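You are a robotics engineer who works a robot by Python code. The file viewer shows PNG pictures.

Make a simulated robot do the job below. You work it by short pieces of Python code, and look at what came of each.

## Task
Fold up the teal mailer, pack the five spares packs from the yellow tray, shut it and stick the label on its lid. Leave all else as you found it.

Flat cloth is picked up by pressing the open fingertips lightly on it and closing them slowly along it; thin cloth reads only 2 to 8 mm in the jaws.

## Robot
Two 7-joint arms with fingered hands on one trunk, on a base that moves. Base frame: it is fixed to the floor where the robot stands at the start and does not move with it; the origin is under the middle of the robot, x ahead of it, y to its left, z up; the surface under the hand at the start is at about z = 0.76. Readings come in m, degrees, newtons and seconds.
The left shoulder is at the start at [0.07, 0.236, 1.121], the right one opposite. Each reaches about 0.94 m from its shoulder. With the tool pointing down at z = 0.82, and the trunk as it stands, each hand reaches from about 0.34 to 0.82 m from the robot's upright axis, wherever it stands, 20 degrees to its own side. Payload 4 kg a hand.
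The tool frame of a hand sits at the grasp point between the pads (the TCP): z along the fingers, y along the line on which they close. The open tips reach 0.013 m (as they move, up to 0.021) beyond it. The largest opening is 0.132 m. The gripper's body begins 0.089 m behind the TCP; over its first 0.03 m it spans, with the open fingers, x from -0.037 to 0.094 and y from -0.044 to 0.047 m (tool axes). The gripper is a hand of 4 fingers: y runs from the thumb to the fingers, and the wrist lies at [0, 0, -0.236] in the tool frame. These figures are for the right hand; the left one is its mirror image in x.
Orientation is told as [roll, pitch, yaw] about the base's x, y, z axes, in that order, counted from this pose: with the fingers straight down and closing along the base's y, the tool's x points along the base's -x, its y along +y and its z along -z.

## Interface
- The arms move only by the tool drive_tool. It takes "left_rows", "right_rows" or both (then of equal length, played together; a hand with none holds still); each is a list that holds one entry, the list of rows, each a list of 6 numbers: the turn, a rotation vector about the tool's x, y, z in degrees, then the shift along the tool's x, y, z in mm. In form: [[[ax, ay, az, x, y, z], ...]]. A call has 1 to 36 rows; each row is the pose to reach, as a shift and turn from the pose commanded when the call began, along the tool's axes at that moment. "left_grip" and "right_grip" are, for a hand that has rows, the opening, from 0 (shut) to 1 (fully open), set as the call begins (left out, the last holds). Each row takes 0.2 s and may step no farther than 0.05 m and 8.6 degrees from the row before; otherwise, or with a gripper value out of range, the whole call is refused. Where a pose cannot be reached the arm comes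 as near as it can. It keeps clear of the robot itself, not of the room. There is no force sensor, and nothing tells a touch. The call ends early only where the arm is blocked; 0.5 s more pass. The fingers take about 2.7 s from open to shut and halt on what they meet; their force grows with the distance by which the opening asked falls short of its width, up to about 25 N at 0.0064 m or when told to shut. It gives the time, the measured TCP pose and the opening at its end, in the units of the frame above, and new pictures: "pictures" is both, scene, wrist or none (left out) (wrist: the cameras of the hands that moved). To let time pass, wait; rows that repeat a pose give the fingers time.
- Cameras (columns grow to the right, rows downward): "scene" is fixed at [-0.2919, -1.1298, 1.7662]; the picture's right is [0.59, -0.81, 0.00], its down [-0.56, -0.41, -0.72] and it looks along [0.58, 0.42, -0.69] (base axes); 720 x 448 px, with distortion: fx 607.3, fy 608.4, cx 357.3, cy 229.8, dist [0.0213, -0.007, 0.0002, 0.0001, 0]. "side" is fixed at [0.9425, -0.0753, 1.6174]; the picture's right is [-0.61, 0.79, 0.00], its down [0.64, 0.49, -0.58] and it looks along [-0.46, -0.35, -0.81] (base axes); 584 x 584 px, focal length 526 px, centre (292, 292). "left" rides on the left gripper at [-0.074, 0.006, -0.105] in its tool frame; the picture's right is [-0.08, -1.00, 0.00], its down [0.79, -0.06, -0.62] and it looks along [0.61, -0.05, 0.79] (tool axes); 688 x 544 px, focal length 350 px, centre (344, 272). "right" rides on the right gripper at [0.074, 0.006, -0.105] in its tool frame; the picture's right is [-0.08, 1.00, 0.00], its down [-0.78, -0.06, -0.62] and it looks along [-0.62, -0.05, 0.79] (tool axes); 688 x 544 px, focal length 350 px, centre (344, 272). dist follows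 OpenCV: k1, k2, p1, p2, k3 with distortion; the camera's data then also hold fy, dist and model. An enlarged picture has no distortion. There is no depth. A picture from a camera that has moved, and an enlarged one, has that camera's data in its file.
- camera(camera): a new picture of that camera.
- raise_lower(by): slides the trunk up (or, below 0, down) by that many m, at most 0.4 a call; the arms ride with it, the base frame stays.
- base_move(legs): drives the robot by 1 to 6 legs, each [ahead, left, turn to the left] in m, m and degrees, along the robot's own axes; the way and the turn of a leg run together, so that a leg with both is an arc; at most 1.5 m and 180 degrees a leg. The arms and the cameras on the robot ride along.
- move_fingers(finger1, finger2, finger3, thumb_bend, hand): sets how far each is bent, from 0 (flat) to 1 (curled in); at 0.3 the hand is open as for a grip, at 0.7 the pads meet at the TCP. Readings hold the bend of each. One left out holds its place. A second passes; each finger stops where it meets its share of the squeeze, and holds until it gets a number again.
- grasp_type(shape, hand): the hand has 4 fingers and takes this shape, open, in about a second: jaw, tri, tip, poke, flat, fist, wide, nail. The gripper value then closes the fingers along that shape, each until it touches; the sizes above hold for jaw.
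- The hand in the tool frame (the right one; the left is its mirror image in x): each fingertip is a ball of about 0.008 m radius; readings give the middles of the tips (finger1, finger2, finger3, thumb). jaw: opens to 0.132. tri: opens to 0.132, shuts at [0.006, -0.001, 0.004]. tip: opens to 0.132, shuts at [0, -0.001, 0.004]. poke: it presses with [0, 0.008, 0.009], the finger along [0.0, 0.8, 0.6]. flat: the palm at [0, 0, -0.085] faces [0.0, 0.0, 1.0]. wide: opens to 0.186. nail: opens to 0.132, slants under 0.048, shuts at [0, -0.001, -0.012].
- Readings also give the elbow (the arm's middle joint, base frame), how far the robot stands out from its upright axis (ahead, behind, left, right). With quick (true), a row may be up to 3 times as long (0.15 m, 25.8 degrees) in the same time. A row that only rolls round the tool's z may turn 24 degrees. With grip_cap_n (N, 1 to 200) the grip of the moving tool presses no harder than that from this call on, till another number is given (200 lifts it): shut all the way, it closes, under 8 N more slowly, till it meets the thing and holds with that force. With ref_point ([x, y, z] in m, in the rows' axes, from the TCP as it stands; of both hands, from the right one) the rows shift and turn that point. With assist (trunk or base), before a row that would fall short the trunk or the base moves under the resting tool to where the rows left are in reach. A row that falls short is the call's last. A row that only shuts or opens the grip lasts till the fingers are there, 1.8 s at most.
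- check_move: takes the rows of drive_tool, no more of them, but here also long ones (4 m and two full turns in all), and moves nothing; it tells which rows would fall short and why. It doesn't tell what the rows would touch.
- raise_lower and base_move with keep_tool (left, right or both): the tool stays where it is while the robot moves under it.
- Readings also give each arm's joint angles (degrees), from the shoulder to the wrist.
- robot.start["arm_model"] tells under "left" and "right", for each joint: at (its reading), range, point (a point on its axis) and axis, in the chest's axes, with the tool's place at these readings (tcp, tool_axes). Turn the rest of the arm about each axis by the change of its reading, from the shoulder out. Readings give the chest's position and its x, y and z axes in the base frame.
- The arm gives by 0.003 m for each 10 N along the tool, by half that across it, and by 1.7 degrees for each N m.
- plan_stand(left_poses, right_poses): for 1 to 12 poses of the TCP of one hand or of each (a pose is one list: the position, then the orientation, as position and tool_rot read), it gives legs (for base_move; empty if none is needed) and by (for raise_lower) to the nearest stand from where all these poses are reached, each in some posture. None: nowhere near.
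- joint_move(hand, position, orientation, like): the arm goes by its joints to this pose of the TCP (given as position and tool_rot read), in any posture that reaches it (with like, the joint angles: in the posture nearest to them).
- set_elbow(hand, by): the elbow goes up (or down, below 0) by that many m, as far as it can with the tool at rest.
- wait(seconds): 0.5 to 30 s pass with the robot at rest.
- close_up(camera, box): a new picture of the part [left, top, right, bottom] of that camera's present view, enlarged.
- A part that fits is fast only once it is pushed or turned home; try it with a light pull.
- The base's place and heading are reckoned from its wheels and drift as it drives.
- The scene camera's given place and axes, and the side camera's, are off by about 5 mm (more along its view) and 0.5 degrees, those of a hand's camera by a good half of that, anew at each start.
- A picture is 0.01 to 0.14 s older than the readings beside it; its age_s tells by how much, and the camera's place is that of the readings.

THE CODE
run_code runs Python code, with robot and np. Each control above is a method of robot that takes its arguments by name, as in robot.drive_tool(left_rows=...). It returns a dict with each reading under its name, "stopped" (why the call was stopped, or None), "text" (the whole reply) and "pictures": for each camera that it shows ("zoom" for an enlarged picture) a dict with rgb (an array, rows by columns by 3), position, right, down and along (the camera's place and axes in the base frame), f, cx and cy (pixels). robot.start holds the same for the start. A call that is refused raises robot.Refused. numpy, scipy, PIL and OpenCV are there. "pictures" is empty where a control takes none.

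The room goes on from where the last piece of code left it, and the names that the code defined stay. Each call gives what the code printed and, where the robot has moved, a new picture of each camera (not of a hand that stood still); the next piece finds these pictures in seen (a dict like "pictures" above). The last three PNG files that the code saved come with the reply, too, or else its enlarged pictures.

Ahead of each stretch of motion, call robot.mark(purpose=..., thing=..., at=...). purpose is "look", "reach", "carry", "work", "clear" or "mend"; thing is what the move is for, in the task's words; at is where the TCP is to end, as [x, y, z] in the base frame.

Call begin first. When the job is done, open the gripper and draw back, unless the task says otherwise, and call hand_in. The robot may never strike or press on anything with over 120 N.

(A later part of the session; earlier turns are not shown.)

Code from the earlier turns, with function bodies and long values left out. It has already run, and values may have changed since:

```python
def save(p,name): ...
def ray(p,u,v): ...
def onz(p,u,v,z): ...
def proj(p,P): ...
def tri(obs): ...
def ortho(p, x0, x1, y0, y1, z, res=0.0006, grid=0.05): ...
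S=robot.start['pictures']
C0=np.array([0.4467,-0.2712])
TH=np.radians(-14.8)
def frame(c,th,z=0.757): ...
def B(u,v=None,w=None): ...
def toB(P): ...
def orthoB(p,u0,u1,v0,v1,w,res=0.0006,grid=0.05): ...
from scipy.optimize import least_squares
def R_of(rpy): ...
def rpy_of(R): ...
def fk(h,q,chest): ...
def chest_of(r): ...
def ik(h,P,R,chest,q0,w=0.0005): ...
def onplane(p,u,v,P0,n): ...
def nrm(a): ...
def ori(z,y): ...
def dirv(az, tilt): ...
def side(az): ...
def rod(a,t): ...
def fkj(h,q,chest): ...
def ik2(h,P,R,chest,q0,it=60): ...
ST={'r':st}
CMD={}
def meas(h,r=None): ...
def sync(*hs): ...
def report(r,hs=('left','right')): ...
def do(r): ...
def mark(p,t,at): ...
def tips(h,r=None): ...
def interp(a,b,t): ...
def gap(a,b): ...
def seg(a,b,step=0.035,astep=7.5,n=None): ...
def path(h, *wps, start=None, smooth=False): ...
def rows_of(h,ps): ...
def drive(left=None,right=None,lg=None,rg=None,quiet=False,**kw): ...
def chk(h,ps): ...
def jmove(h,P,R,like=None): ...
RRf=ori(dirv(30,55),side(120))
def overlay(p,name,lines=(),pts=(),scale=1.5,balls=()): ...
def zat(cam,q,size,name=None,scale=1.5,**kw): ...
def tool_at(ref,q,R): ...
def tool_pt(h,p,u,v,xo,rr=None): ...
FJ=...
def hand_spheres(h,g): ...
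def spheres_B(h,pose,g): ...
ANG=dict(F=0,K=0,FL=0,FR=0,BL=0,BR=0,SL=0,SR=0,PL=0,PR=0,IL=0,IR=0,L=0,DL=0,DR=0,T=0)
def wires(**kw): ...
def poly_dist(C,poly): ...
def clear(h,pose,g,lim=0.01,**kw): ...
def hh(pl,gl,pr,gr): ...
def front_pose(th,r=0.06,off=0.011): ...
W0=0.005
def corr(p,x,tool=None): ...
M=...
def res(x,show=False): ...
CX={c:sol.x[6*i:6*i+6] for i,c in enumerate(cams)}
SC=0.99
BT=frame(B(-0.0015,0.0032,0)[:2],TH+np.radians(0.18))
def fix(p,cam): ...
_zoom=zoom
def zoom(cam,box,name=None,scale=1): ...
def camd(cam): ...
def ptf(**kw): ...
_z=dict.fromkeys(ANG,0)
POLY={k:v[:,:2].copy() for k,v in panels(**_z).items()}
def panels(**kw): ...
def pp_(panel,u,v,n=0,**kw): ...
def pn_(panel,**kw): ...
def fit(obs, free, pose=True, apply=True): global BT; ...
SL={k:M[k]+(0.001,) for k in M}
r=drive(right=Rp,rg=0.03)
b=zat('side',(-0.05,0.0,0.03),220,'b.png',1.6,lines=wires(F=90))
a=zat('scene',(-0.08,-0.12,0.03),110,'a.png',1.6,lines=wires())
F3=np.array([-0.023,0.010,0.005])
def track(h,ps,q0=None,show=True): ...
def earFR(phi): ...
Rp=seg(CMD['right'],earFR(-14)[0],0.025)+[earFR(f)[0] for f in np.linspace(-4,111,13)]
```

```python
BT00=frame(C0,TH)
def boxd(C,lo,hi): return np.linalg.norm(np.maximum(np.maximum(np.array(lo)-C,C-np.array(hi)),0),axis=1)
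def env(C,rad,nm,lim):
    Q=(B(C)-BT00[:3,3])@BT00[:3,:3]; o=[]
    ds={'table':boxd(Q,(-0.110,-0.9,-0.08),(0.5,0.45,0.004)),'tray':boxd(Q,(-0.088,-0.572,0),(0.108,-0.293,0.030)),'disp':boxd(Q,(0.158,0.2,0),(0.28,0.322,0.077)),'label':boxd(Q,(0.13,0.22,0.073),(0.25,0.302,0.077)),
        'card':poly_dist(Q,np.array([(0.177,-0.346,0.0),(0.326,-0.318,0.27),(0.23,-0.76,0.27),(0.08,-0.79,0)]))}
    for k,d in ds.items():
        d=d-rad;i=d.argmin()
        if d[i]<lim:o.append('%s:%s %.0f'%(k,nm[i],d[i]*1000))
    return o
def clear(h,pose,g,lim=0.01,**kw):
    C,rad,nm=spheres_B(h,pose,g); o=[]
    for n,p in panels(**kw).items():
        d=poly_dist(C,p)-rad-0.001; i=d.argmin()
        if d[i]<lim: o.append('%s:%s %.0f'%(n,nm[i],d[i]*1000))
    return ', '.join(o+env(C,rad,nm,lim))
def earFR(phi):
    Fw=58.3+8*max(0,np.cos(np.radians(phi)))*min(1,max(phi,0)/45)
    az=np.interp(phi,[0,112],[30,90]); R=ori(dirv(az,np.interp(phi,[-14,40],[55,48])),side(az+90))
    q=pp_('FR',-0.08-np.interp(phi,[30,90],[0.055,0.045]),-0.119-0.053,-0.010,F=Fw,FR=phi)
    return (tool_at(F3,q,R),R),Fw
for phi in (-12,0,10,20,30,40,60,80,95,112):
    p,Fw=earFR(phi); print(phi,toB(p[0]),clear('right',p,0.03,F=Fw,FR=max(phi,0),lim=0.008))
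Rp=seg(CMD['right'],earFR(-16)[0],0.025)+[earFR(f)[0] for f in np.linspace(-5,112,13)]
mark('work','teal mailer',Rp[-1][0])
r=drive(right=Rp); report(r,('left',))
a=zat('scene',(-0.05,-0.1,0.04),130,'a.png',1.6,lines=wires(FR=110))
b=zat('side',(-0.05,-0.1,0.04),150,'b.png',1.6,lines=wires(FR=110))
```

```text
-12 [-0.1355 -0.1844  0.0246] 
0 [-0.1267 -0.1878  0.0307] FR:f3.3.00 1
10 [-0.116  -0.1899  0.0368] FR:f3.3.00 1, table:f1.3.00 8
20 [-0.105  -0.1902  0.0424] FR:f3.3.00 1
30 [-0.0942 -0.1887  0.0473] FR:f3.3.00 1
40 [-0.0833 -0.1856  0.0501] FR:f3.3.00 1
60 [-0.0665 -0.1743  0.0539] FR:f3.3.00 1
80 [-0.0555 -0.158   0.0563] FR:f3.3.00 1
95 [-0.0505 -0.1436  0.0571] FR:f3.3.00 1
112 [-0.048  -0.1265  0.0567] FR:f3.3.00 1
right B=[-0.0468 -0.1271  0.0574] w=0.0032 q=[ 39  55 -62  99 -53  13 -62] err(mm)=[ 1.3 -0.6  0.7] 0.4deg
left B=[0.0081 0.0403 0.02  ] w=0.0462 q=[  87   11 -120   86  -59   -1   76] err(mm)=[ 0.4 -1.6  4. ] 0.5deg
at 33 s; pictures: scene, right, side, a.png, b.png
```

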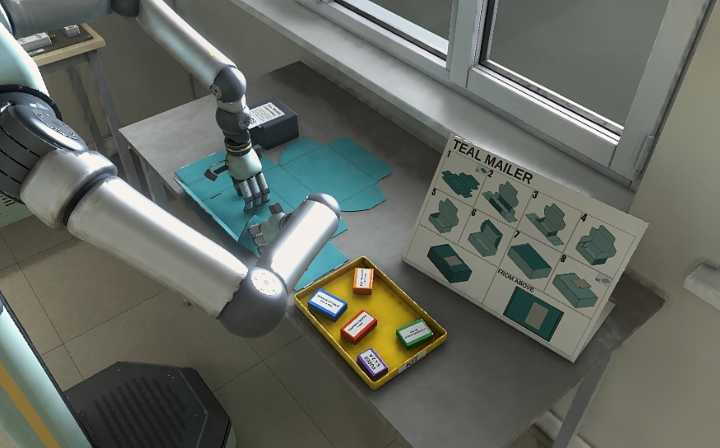

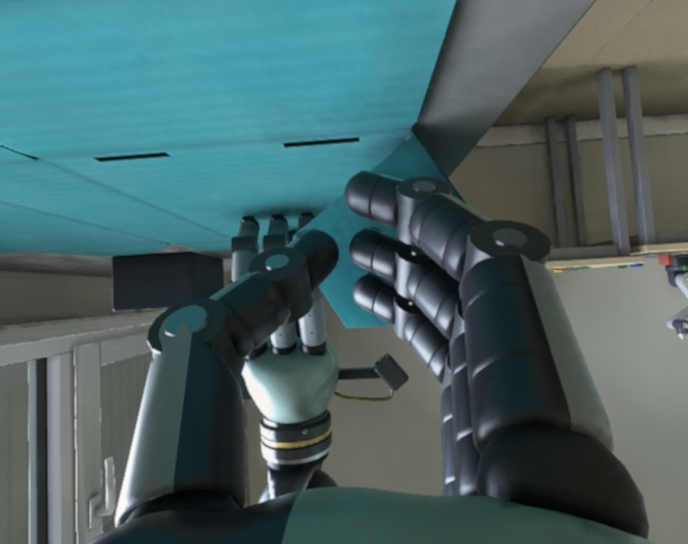

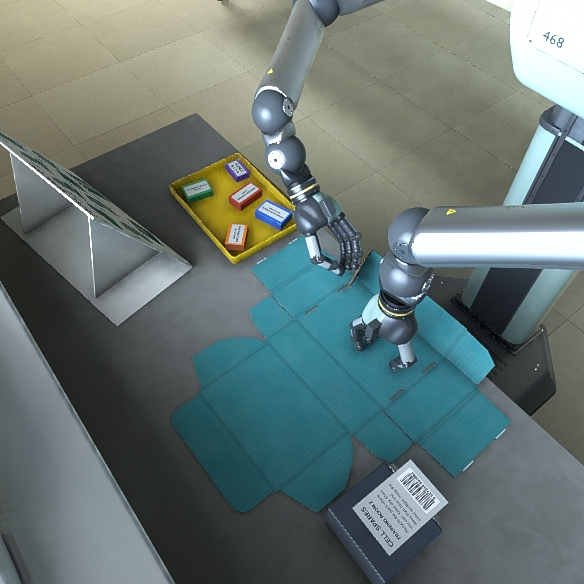

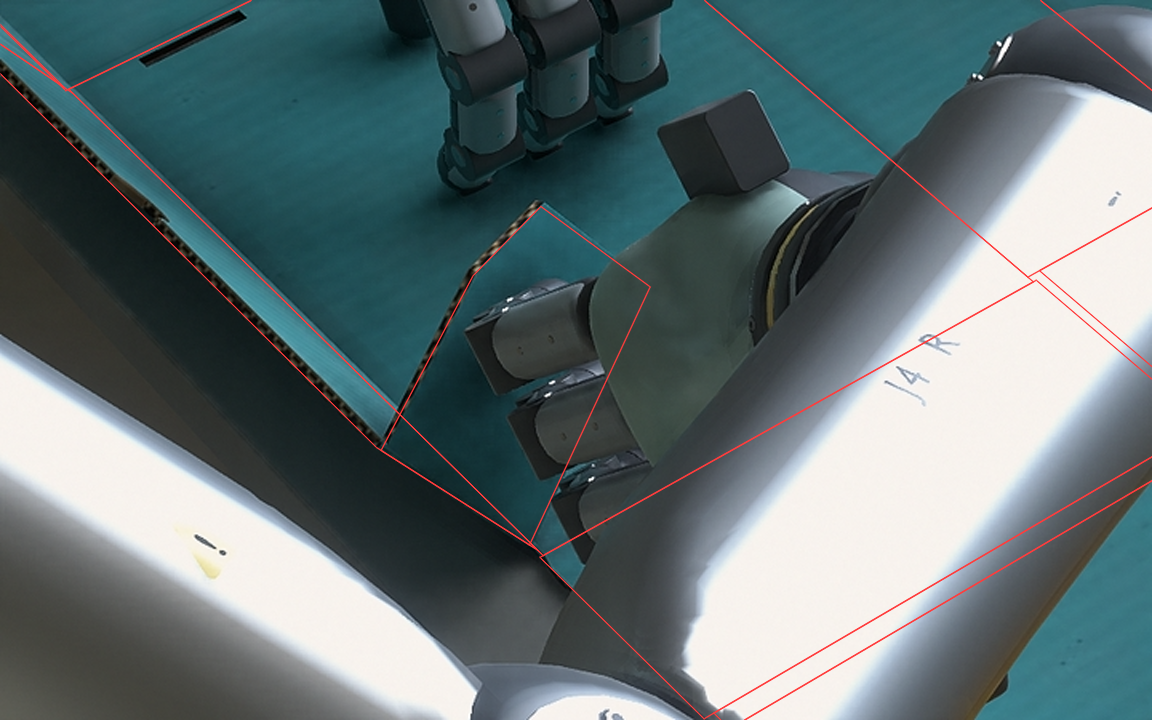

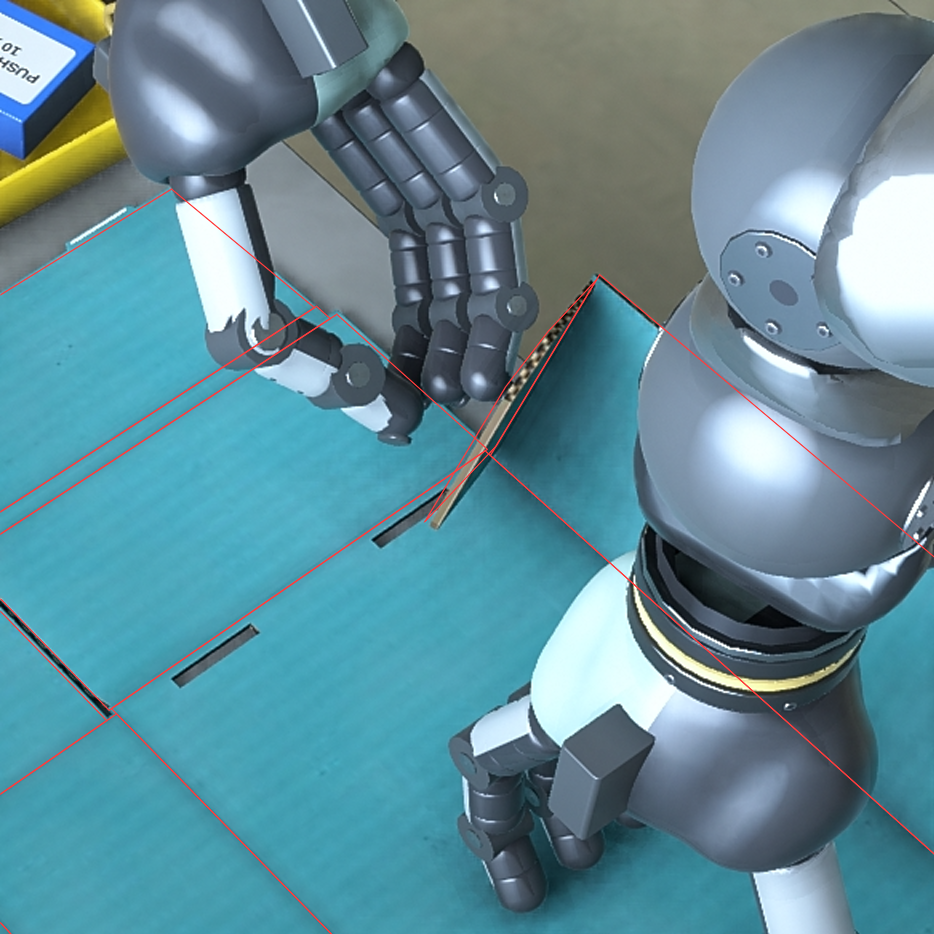

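```python
def earFR2(phi):
    az=np.interp(phi,[112,150],[90,110]); R=ori(dirv(az,48),side(az+90))
    q=pp_('FR',-0.08-0.045,-0.119-0.053,-0.010,F=58.3,FR=phi)
    return (tool_at(F3,q,R),R)
Rp=[earFR2(f) for f in (116,120,123)]
print(clear('right',Rp[-1],0.03,FR=123))
mark('work','teal mailer',Rp[-1][0])
r=drive(right=Rp); report(r,('left',))
b=zat('side',(-0.05,-0.1,0.04),150,'b.png',1.6,lines=wires(FR=123))
```

```text
FR:f3.3.00 1
right B=[-0.0487 -0.1167  0.0546] w=0.0036 q=[ 42  51 -64  95 -58  15 -66] err(mm)=[-0.  -1.1 -0.5] 0.3deg
left B=[0.0082 0.0406 0.0201] w=0.0457 q=[  87   11 -120   86  -59   -1   76] err(mm)=[ 0.4 -1.3  4.1] 0.3deg
at 34 s; pictures: scene, right, side, b.png
```

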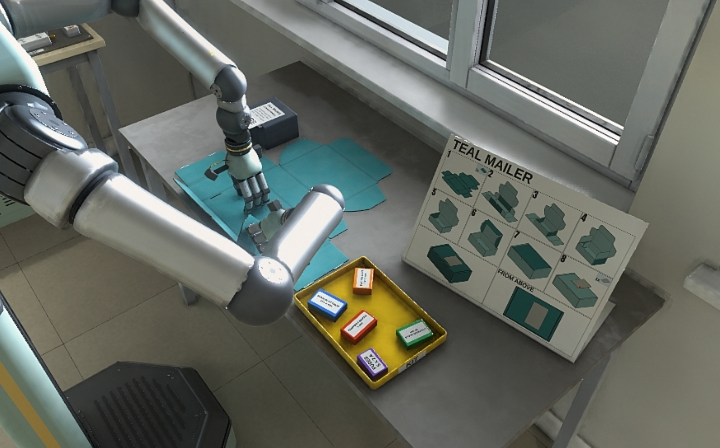

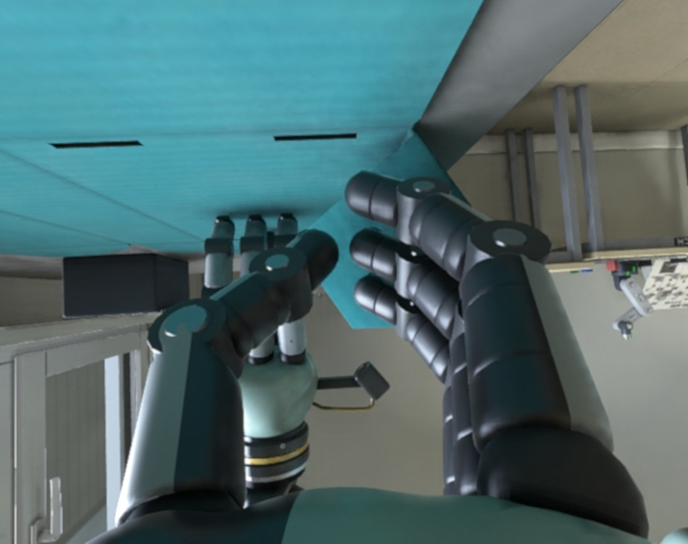

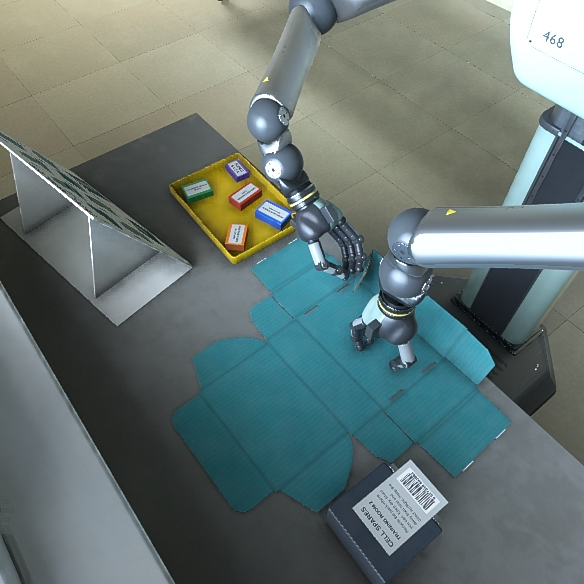

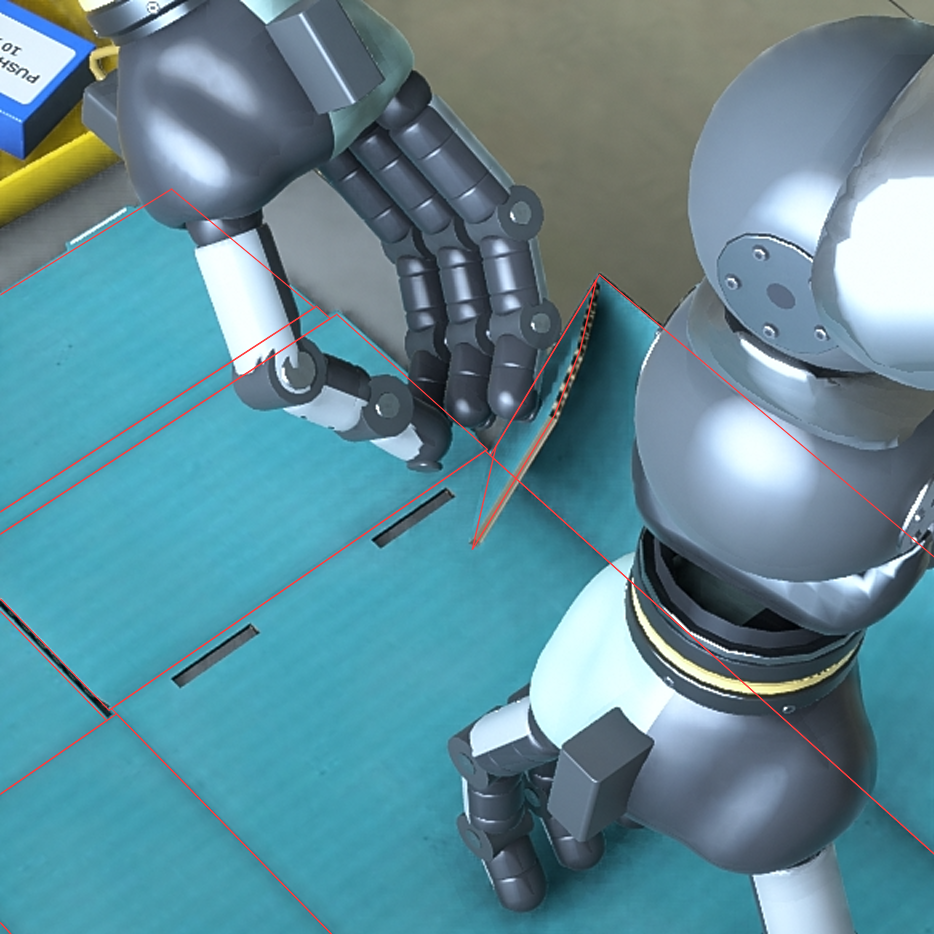

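```python
import time
FJ[1.4]=([(0.063,-0.056),(0.085,-0.034),(0.102,-0.013)],[(-0.064,-0.056),(-0.086,-0.034),(-0.104,-0.013)])
_hs=hand_spheres; _hc={}
def hand_spheres(h,g):
    if (h,g) not in _hc: _hc[(h,g)]=_hs(h,g)
    return _hc[(h,g)]
def oriz(az,tilt,roll=0):
    return ori(dirv(az,tilt),side(az+90))@rod(np.array([0,0,1.]),np.radians(roll))
def envd(C,rad):
    Q=(B(C)-BT00[:3,3])@BT00[:3,:3]
    return (boxd(Q,(-0.110,-0.9,-0.08),(0.5,0.45,0.004))-rad, np.min([boxd(Q,(-0.088,-0.572,0),(0.108,-0.293,0.030)),boxd(Q,(0.13,0.2,0),(0.28,0.322,0.077)),poly_dist(Q,np.array([(0.177,-0.346,0.0),(0.326,-0.318,0.27),(0.23,-0.76,0.27),(0.08,-0.79,0)]))],0)-rad)
def THB(g): return np.array([0,*np.array([np.interp(g,sorted(FJ),[FJ[k][1][2][i] for k in sorted(FJ)]) for i in(0,1)])])
def backpose(K,o,g,h=0.052,v=-0.098):
    R=oriz(*o); return (tool_at(THB(g),pp_('K',0.08+h,v,-0.010,K=K),R),R)
def score(K,o,g,verbose=False):
    p=backpose(K,o,g); C,rad,nm=spheres_B('right',p,g); nm=np.array(nm); tipm=np.array([n in('th.3.00','th.2.75','th.2.50') for n in nm]); th=np.array([n.startswith('th') for n in nm])
    P=panels(K=K,FR=72); d={}
    for k in('K','L','SR','IR','FR','F'): d[k]=(poly_dist(C,P[k])-rad-0.001)[~tipm].min()
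    d['DR']=max((poly_dist(C,panels(K=K,DR=x)['DR'])-rad-0.001).min()-x*0.0002 for x in(0,25))
    best=-1
    for x in(15,30,45,60,75):
        dd=poly_dist(C,panels(K=K,BR=x)['BR'])-rad-0.001
        T=ptf(K=K,BR=x)['BR']; sd=((C-T[1])@T[0])[:,2]
        ok=dd[th].min()>-0.003 and sd[th][dd[th].argmin()]<0
        if ok: best=dd[~th].min(); d['ear']=best; ea=x; break
    else: d['ear']=-0.02; ea=None
    t,e=envd(C,rad); d['table']=t[~tipm].min()+0.004; d['env']=e.min()-0.005
    k=min(d,key=d.get)
    return d[k],k,ea
t0=time.time(); ch=chest_of(ST['r']); q0=np.array(ST['r']['right_joint angles'])
for g in (1.0,1.4):
  for K in (20,60,110):
    out=[]
    for az in (110,125,140,155):
        for tilt in (40,52):
            for roll in (0,15,30):
                s=score(K,(az,tilt,roll),g); out.append((round(s[0]*1000),az,tilt,roll,s[1],s[2]))
    out.sort(reverse=True)
    for o in out[:4]:
        q,e,mg,_=ik2('right',*backpose(K,o[1:4],g),ch,q0,30); print(g,K,o,q.round(0),round(e),round(mg))
print(time.time()-t0, BT[:3,:3].T@oriz(130,50,20))
```

```text
1.0 20 (-20, 155, 52, 30, 'ear', None) [  69.    4. -147.   11.   19.  104.  -17.] 59 0
1.0 20 (-20, 155, 52, 15, 'ear', None) [  69.    4. -147.   11.   15.  102.  -37.] 73 0
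1.0 20 (-20, 155, 52, 0, 'ear', None) [  70.    6. -147.   15.   19.   99.  -49.] 85 0
1.0 20 (-20, 155, 40, 30, 'ear', None) [  66.    2. -147.    3.   34.  102.   -5.] 58 0
1.0 60 (-1, 155, 52, 0, 'DR', 15) [  69.    5. -147.   10.   17.  105.  -51.] 62 0
1.0 60 (-2, 140, 52, 0, 'DR', 15) [  67.    7. -147.   10.   11.  102.  -47.] 12 0
1.0 60 (-11, 155, 52, 15, 'DR', 15) [  70.    4. -147.   10.   20.  107.  -32.] 49 0
1.0 60 (-11, 140, 52, 15, 'DR', 15) [  69.    7. -147.   13.   18.  102.  -24.] 0 0
1.0 110 (12, 155, 52, 15, 'K', 15) [  66.    5. -147.    7.   34.  113.  -18.] 3 0
1.0 110 (12, 155, 52, 0, 'K', 15) [  66.    5. -147.    7.   28.  110.  -40.] 23 0
1.0 110 (11, 155, 40, 0, 'K', 15) [  85.    1. -147.   36.  -60.   80. -118.] 58 0
1.0 110 (10, 155, 40, 15, 'K', 15) [  87.    4. -147.   43.  -59.   75. -100.] 19 0
1.4 20 (-20, 155, 52, 30, 'ear', None) [  68.    4. -147.    9.   19.  106.  -19.] 49 0
1.4 20 (-20, 155, 52, 15, 'ear', None) [  67.    5. -147.   10.   17.  104.  -37.] 64 0
1.4 20 (-20, 155, 52, 0, 'ear', None) [  67.    7. -147.   12.   20.  101.  -51.] 77 0
1.4 20 (-20, 155, 40, 30, 'ear', None) [  88.    8. -147.   49.  -23.   75.  -55.] 84 0
1.4 60 (-6, 155, 52, 0, 'env', 15) [  68.    6. -147.   10.   19.  105.  -51.] 58 0
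1.4 60 (-20, 155, 52, 30, 'ear', None) [  66.    4. -147.    6.   31.  114.   -6.] 8 0
1.4 60 (-20, 155, 52, 15, 'ear', None) [  67.    5. -147.    8.   22.  109.  -32.] 40 0
1.4 60 (-20, 155, 40, 30, 'ear', None) [  87.    4. -147.   43.  -55.   76.  -82.] 27 0
1.4 110 (7, 155, 52, 30, 'K', 15) [  92.   10. -147.   56.  -30.   83.  -60.] 72 0
1.4 110 (7, 155, 52, 15, 'K', 15) [  89.   10. -147.   52.  -18.   87.  -68.] 106 0
1.4 110 (5, 155, 40, 15, 'K', 15) [  87.    9. -143.   49.  -64.   67. -104.] 0 4
1.4 110 (3, 140, 52, 15, 'K', 15) [  84.   15. -138.   50.  -58.   76.  -90.] 0 9
3.909869909286499 [[ 0.1263 -0.8612 -0.4924]
 [-0.6826 -0.4356  0.5868]
 [-0.7198  0.262  -0.6428]]
at 34 s; pictures: none, as the robot has not moved
```

```python
def wallR(Fw,lean=0,flip=False):
    # hand in the front wall's plane, coming from its top edge, leaning toward +v by lean
    t=np.radians(Fw); up=np.array([-np.cos(t),0,np.sin(t)]); n=np.array([np.sin(t),0,np.cos(t)]); l=np.radians(lean)
    return ori(-(up*np.cos(l)+np.array([0,1,0])*np.sin(l)), n if flip else -n)
qL=np.array(ST['r']['left_joint angles'])
for lean in (0,20,35):
  for flip in (False,):
    ps=[(B(-0.135,0.04,0.095),wallR(58,lean,flip)),(B(-0.104,0.04,0.043),wallR(58,lean,flip)),(B(-0.166,0.04,0.043),wallR(58,lean,flip)),(B(-0.183,0.04,0.015),wallR(35,lean,flip)),(B(-0.07,0.0,0.02),wallR(56,0,flip))]
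    q=qL; print('lean',lean,flip)
    for p in ps:
        q,e,mg,pts=ik2('left',*p,ch,q,40); print('  ',q.round(0),round(e),round(mg),toB(pts[3]).round(2),toB(pts[5]).round(2))
```

```text
lean 0 False
   [  99.  -17. -131.  130.  -79.  -38.   63.] 0 5 [-0.1   0.12  0.54] [-0.26  0.04  0.3 ]
   [  87.   -6. -131.  120.  -78.  -47.   45.] 0 6 [-0.08  0.18  0.47] [-0.23  0.04  0.24]
   [  87.  -21. -137.  125.  -84.  -44.   69.] 0 0 [-0.11  0.09  0.48] [-0.29  0.04  0.24]
   [  65.  -23. -147.  105.  -84.  -37.  108.] 170 0 [-0.15  0.09  0.36] [-0.34  0.03  0.13]
   [  79.   -3. -124.  107.  -78.  -51.   31.] 0 6 [-0.09  0.19  0.43] [-0.2   0.    0.22]
lean 20 False
   [  66.   39. -109.  138.  -40.  -68.  -30.] 0 6 [-0.16  0.44  0.39] [-0.25  0.12  0.28]
   [ 46.  46. -99. 128. -11. -62. -71.] 0 16 [-0.22  0.47  0.33] [-0.22  0.12  0.23]
   [  32.   45. -104.  133.   33.  -66. -114.] 0 11 [-0.28  0.47  0.28] [-0.28  0.12  0.23]
   [  -3.   37.  -89.  120.   64.  -27. -160.] 0 12 [-0.43  0.43  0.22] [-0.36  0.12  0.14]
   [  36.   23.  -95.  112.   31.  -89. -115.] 0 26 [-0.22  0.35  0.24] [-0.2  -0.    0.22]
lean 35 False
   [  50.   57. -105.  137.    1.  -44.  -80.] 0 7 [-0.25  0.52  0.37] [-0.24  0.18  0.26]
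   [ 34.  54. -89. 126.  -3. -37. -86.] 0 18 [-0.28  0.51  0.33] [-0.21  0.18  0.21]
   [  19.   56.  -84.  131.    7.  -40. -101.] 0 13 [-0.34  0.51  0.31] [-0.27  0.18  0.21]
   [   3.   49.  -89.  120.   43.  -18. -141.] 0 24 [-0.4   0.49  0.26] [-0.34  0.18  0.13]
   [  36.   23.  -95.  112.   32.  -89. -116.] 0 26 [-0.22  0.35  0.24] [-0.2  -0.    0.22]
at 34 s; pictures: none, as the robot has not moved
```

```python
RLp=wallR(58.3,28)
Ppin=B(pp_('F',-0.08-0.046,0.04,0.0,F=58.3))
Ppre=Ppin-RLp[:,2]*0.06
Rmid=interp((Ppin,CMD['left'][1]),(Ppin,RLp),0.3)[1]
Lp=[CMD['left']]*3+path('left',(B(0.005,0.042,0.04),None,0.02),(B(-0.04,0.055,0.105),Rmid),(B(-0.11,0.07,0.115),interp((Ppin,CMD['left'][1]),(Ppin,RLp),0.8)[1]),(Ppre,RLp),(Ppin,RLp,0.015),smooth=True)
RRw=oriz(88,52)
Rp=path('right',(B(-0.045,-0.185,0.07),None,0.018),(B(0.13,-0.22,0.08),RRw,0.03),smooth=True)
for i,p in enumerate(Lp):
    c=clear('left',p,0.35,FR=72,lim=0.008)
    if c: print(i,c)
for i,p in enumerate(Rp):
    c=clear('right',p,0.03,FR=72,lim=0.01)
    if c: print('R',i,c)
print(len(Lp),len(Rp),[hh(Lp[i],.35,Rp[min(i,len(Rp)-1)],0) for i in range(0,len(Lp),4)])
track('left',Lp); chk('left',Lp); chk('right',Rp)
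```

```text
0 floor:f1.3.00 -3, table:f1.3.00 -1
1 floor:f1.3.00 -3, table:f1.3.00 -1
2 floor:f1.3.00 -3, table:f1.3.00 -1
23 table:f1.3.00 6
R 0 FR:f3.2.00 -10
R 1 FR:f3.2.75 -9
R 2 FR:f3.3.00 3
24 10 ['f1.1.00-f3.3.00 95', 'f1.1.00-f3.3.00 146', 'f3.1.75-f3.3.00 218', 'f3.3.00-f3.3.00 284', 'th.3.00-f3.3.00 328', 'th.3.00-f3.3.00 322']
left max err 0.0 min margin 5 end q [ 43.  51. -98. 127.  -4. -49. -79.] elbow [-0.25  0.49  0.33]
every row is in reach
left fingertips at the last pose, as now bent (base frame): [[0.346, -0.186, 0.771], [0.335, -0.204, 0.781], [0.325, -0.222, 0.79], [0.388, -0.216, 0.815]]
every row is in reach
right fingertips at the last pose, as now bent (base frame): [[0.515, -0.52, 0.816], [0.519, -0.507, 0.834], [0.522, -0.493, 0.852], [0.539, -0.513, 0.835]]
at 34 s; pictures: scene, side
```

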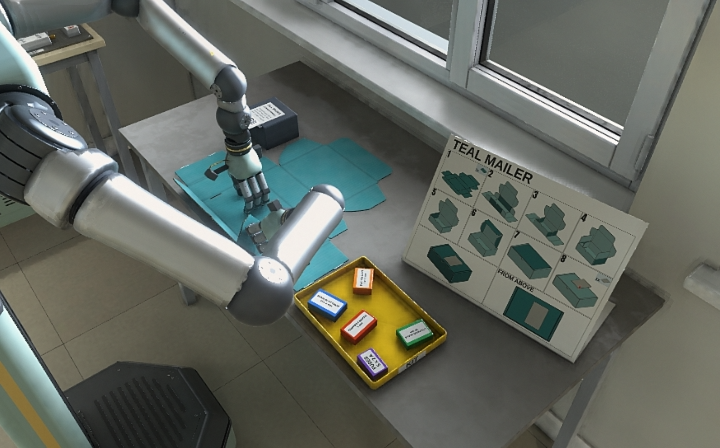

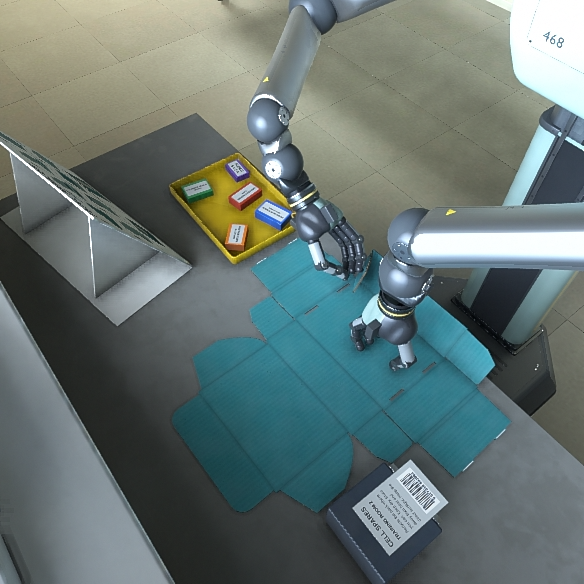

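```python
mark('reach','teal mailer',Ppin)
r=drive(left=Lp,right=Rp,lg=0.22)
print(tips('left'))
a=zat('scene',(-0.05,-0.02,0.04),190,'a.png',1.6,lines=wires(FR=72))
b=zat('side',(-0.05,-0.03,0.04),220,'b.png',1.6,lines=wires(FR=72))
```

```text
left B=[-0.1006  0.0387  0.0442] w=0.0279 q=[  64   46 -122  128    5  -49  -70] err(mm)=[ 2.5 -0.9  0.5] 0.3deg
right B=[ 0.1294 -0.2201  0.0787] w=0.0037 q=[ 67  32 -82  36 -70  45 -88] err(mm)=[-0.6 -0.1 -1.3] 0.3deg
[[-0.1121  0.0567  0.0191]
 [-0.1176  0.0364  0.0286]
 [-0.1243  0.0155  0.0373]
 [-0.0789  0.037   0.0542]]
at 40 s; pictures: scene, right, left, side, a.png, b.png
```

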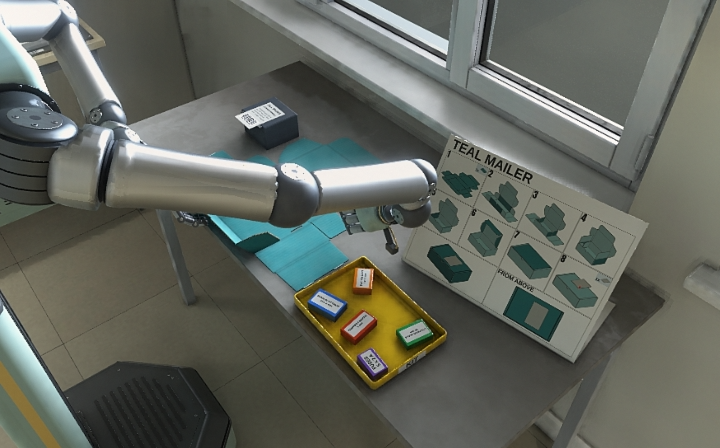

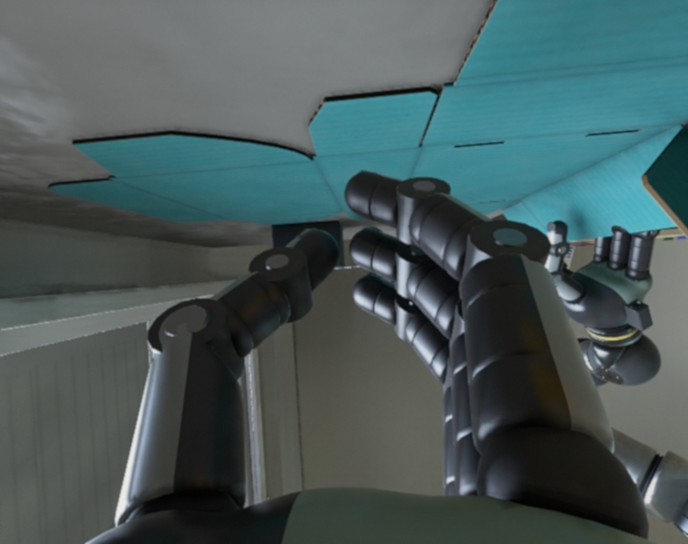

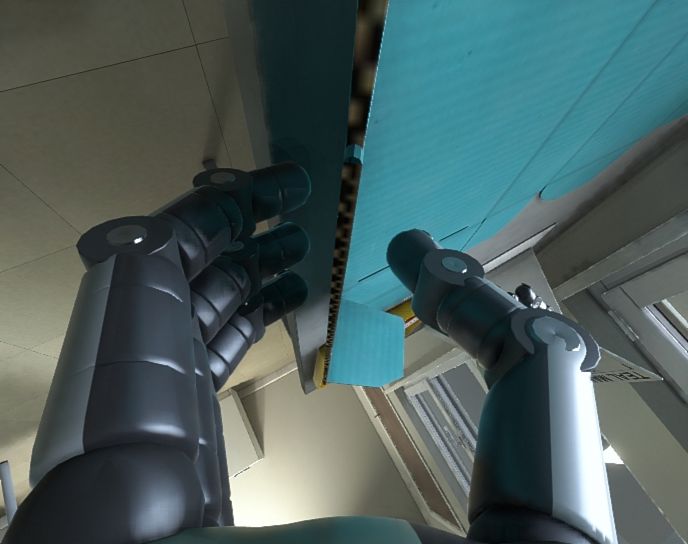

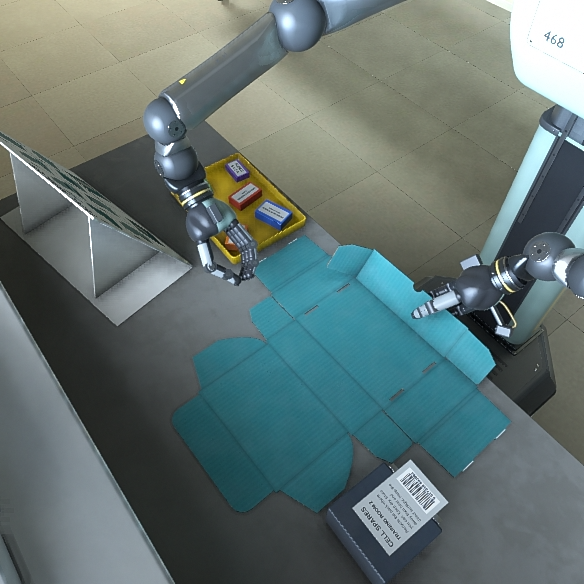

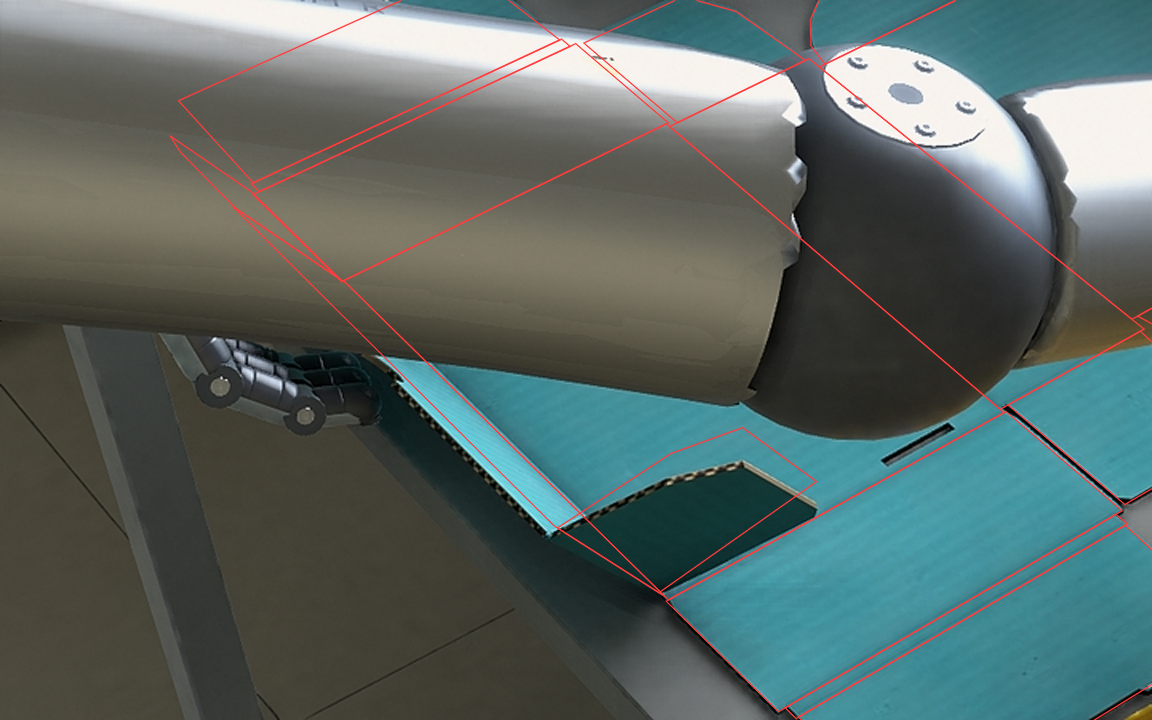

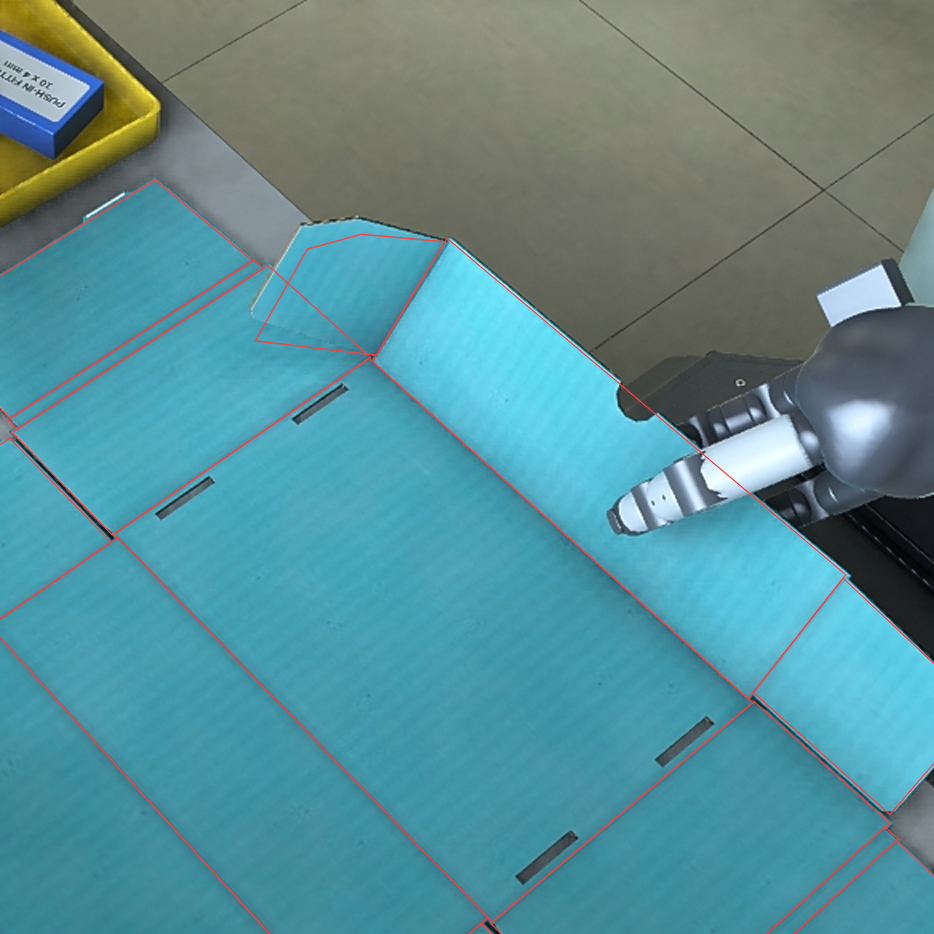

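```python
ANG['FR']=60
fit([(b,1.6,'floor',SL['sR1'],(320,404)),(b,1.6,'floor',SL['sR2'],(185,497)),(b,1.6,'floor',SL['sL1'],(684,741)),(b,1.6,'floor',SL['sL2'],(547,857)),(a,1.6,'floor',SL['sR2'],(918,444)),
(a,1.6,'F',(-.154,-.119),(548,535)),(a,1.6,'FR',(-.137,-.194),(742,463)),(a,1.6,'FR',(-.084,-.194),(816,511)),(b,1.6,'FR',(-.137,-.194),(302,224)),(b,1.6,'F',(-.154,-.119),(449,240)),(b,1.6,'F',(-.154,.119),(849,575))],['F','FR'])
mark('work','teal mailer',Ppin)
r=drive(left=[CMD['left']]*2,lg=0,grip_cap_n=18)
print(r['left_fingertips'],r['time_s'])
# draw it back along the table's own axis, squaring it up on the way
sh=BT00[:3,:3]@np.array([-0.066,0,0]); Rz=rod(np.array([0,0,1.]),TH-np.arctan2(BT[1,0],BT[0,0]))
c=BT[:3,3].copy(); P1=c+sh+Rz@(CMD['left'][0]-c); R1=Rz@CMD['left'][1]
Lp=seg(CMD['left'],(P1,R1),0.012); chk('left',Lp)
mark('carry','teal mailer',P1)
r=drive(left=Lp); BT=frame((c+sh)[:2],TH); print(r['left_fingertips'])
b=zat('side',(0.0,0.0,0.02),330,'b.png',1.8,lines=wires())
```

```text
shift [ 0.1  0.  -0.1] {'F': np.float64(55.2), 'FR': np.float64(60.6)} res [0.5 0.5 0.5 0.3 0.6 0.5 0.1 2.1 0.3 1.6 0.5]
left B=[-0.1008  0.0386  0.0441] w=0.0000 q=[  64   46 -122  128    5  -49  -70] err(mm)=[ 2.6 -0.8  0.4] 0.4deg
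[[-0.0226, 0.0058, 0.0039], [-0.0001, 0.0072, 0.0051], [0.0235, 0.0074, 0.0051], [0.0002, -0.0078, 0.0031]] 41.5
every row is in reach
left fingertips at the last pose, as now bent (base frame): [[0.304, -0.171, 0.785], [0.293, -0.189, 0.793], [0.283, -0.207, 0.802], [0.305, -0.191, 0.803]]
left B=[-0.1678  0.0441  0.0441] w=0.0001 q=[  54   48 -125  133   25  -53  -92] err(mm)=[0.4 0.1 0.4] 0.4deg
[[-0.0228, 0.0075, 0.0042], [-0.0001, 0.0072, 0.0051], [0.0235, 0.0074, 0.0051], [0.0002, -0.0078, 0.0031]]
at 44 s; pictures: scene, left, side, b.png
```

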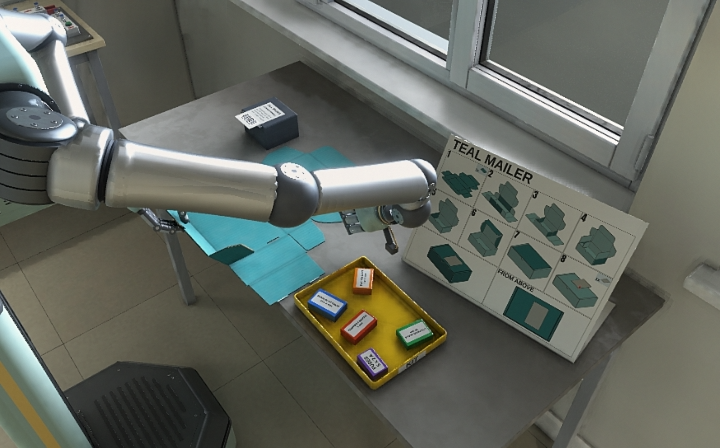

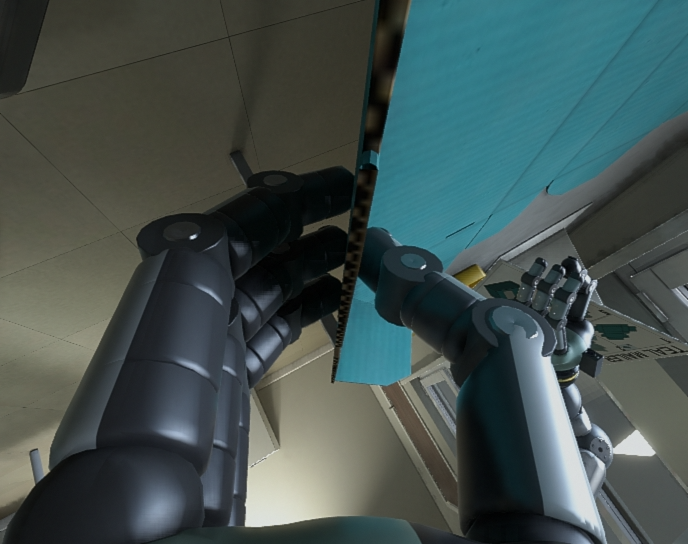

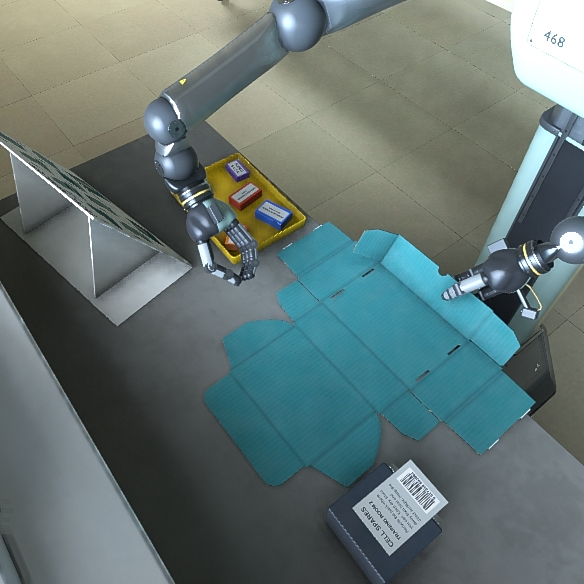

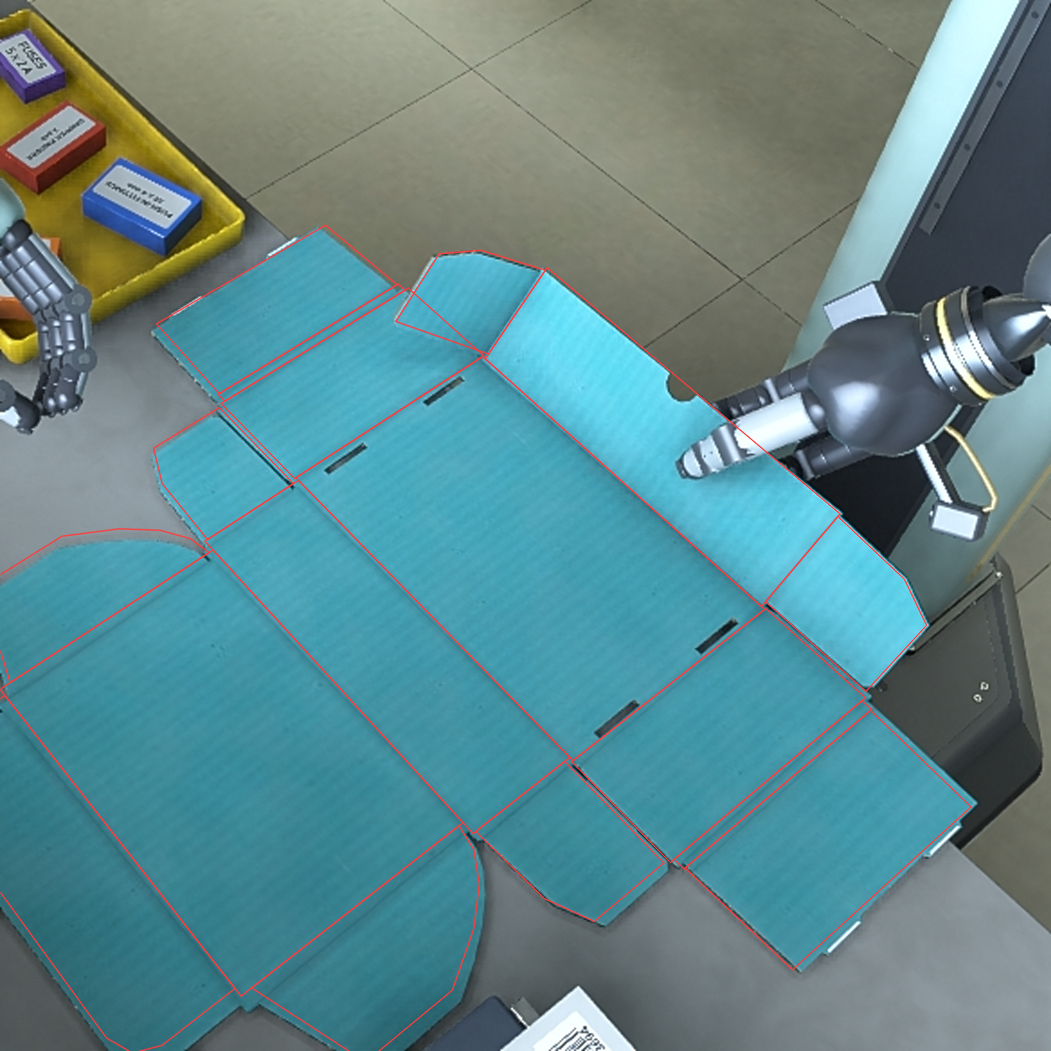

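```python
fit([(b,1.8,'floor',SL['sR1'],(443,391)),(b,1.8,'floor',SL['sR2'],(345,458)),(b,1.8,'floor',SL['sL1'],(716,637)),(b,1.8,'floor',SL['sL2'],(617,719))],[])
def edge_u(): return toB(BT00[:3,:3]@np.array([-0.110,0,0])+BT00[:3,3])[0]
print(edge_u())
def rot_about(pose,p0,axis,deg,frac=1.0):
    Rw=rod(nrm(axis),np.radians(deg)); return (p0+Rw@(pose[0]-p0), rod(nrm(axis),np.radians(deg*frac))@pose[1])
piv=BT00[:3,:3]@np.array([-0.110,0,0.004])+BT00[:3,3]; axv=BT00[:3,1]
L0=CMD['left']
Lp=[rot_about(L0,piv,-axv,t,0.9) for t in np.linspace(0,27,8)[1:]]
print(toB(Lp[-1][0])); track('left',Lp); chk('left',Lp)
mark('work','teal mailer',Lp[-1][0])
r=drive(left=Lp)
b=zat('side',(0.08,0.0,0.06),330,'b.png',1.8)
```

```text
shift [1.8 1.6 1. ] {} res [1.1 0.8 0.5 0.9]
-0.04950461594872668
[-0.1164  0.0399  0.0141]
left max err 0.0 min margin 12 end q [  11.   45. -102.  119.   58.  -24. -145.] elbow [-0.31  0.46  0.25]
every row is in reach
left fingertips at the last pose, as now bent (base frame): [[0.298, -0.169, 0.757], [0.285, -0.187, 0.763], [0.271, -0.204, 0.769], [0.292, -0.188, 0.776]]
left B=[-0.1164  0.0397  0.0164] w=0.0003 q=[  25   41 -121  119   70  -28 -142] err(mm)=[ 0.  -0.2  2.3] 0.4deg
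at 45 s; pictures: scene, left, side, b.png
```

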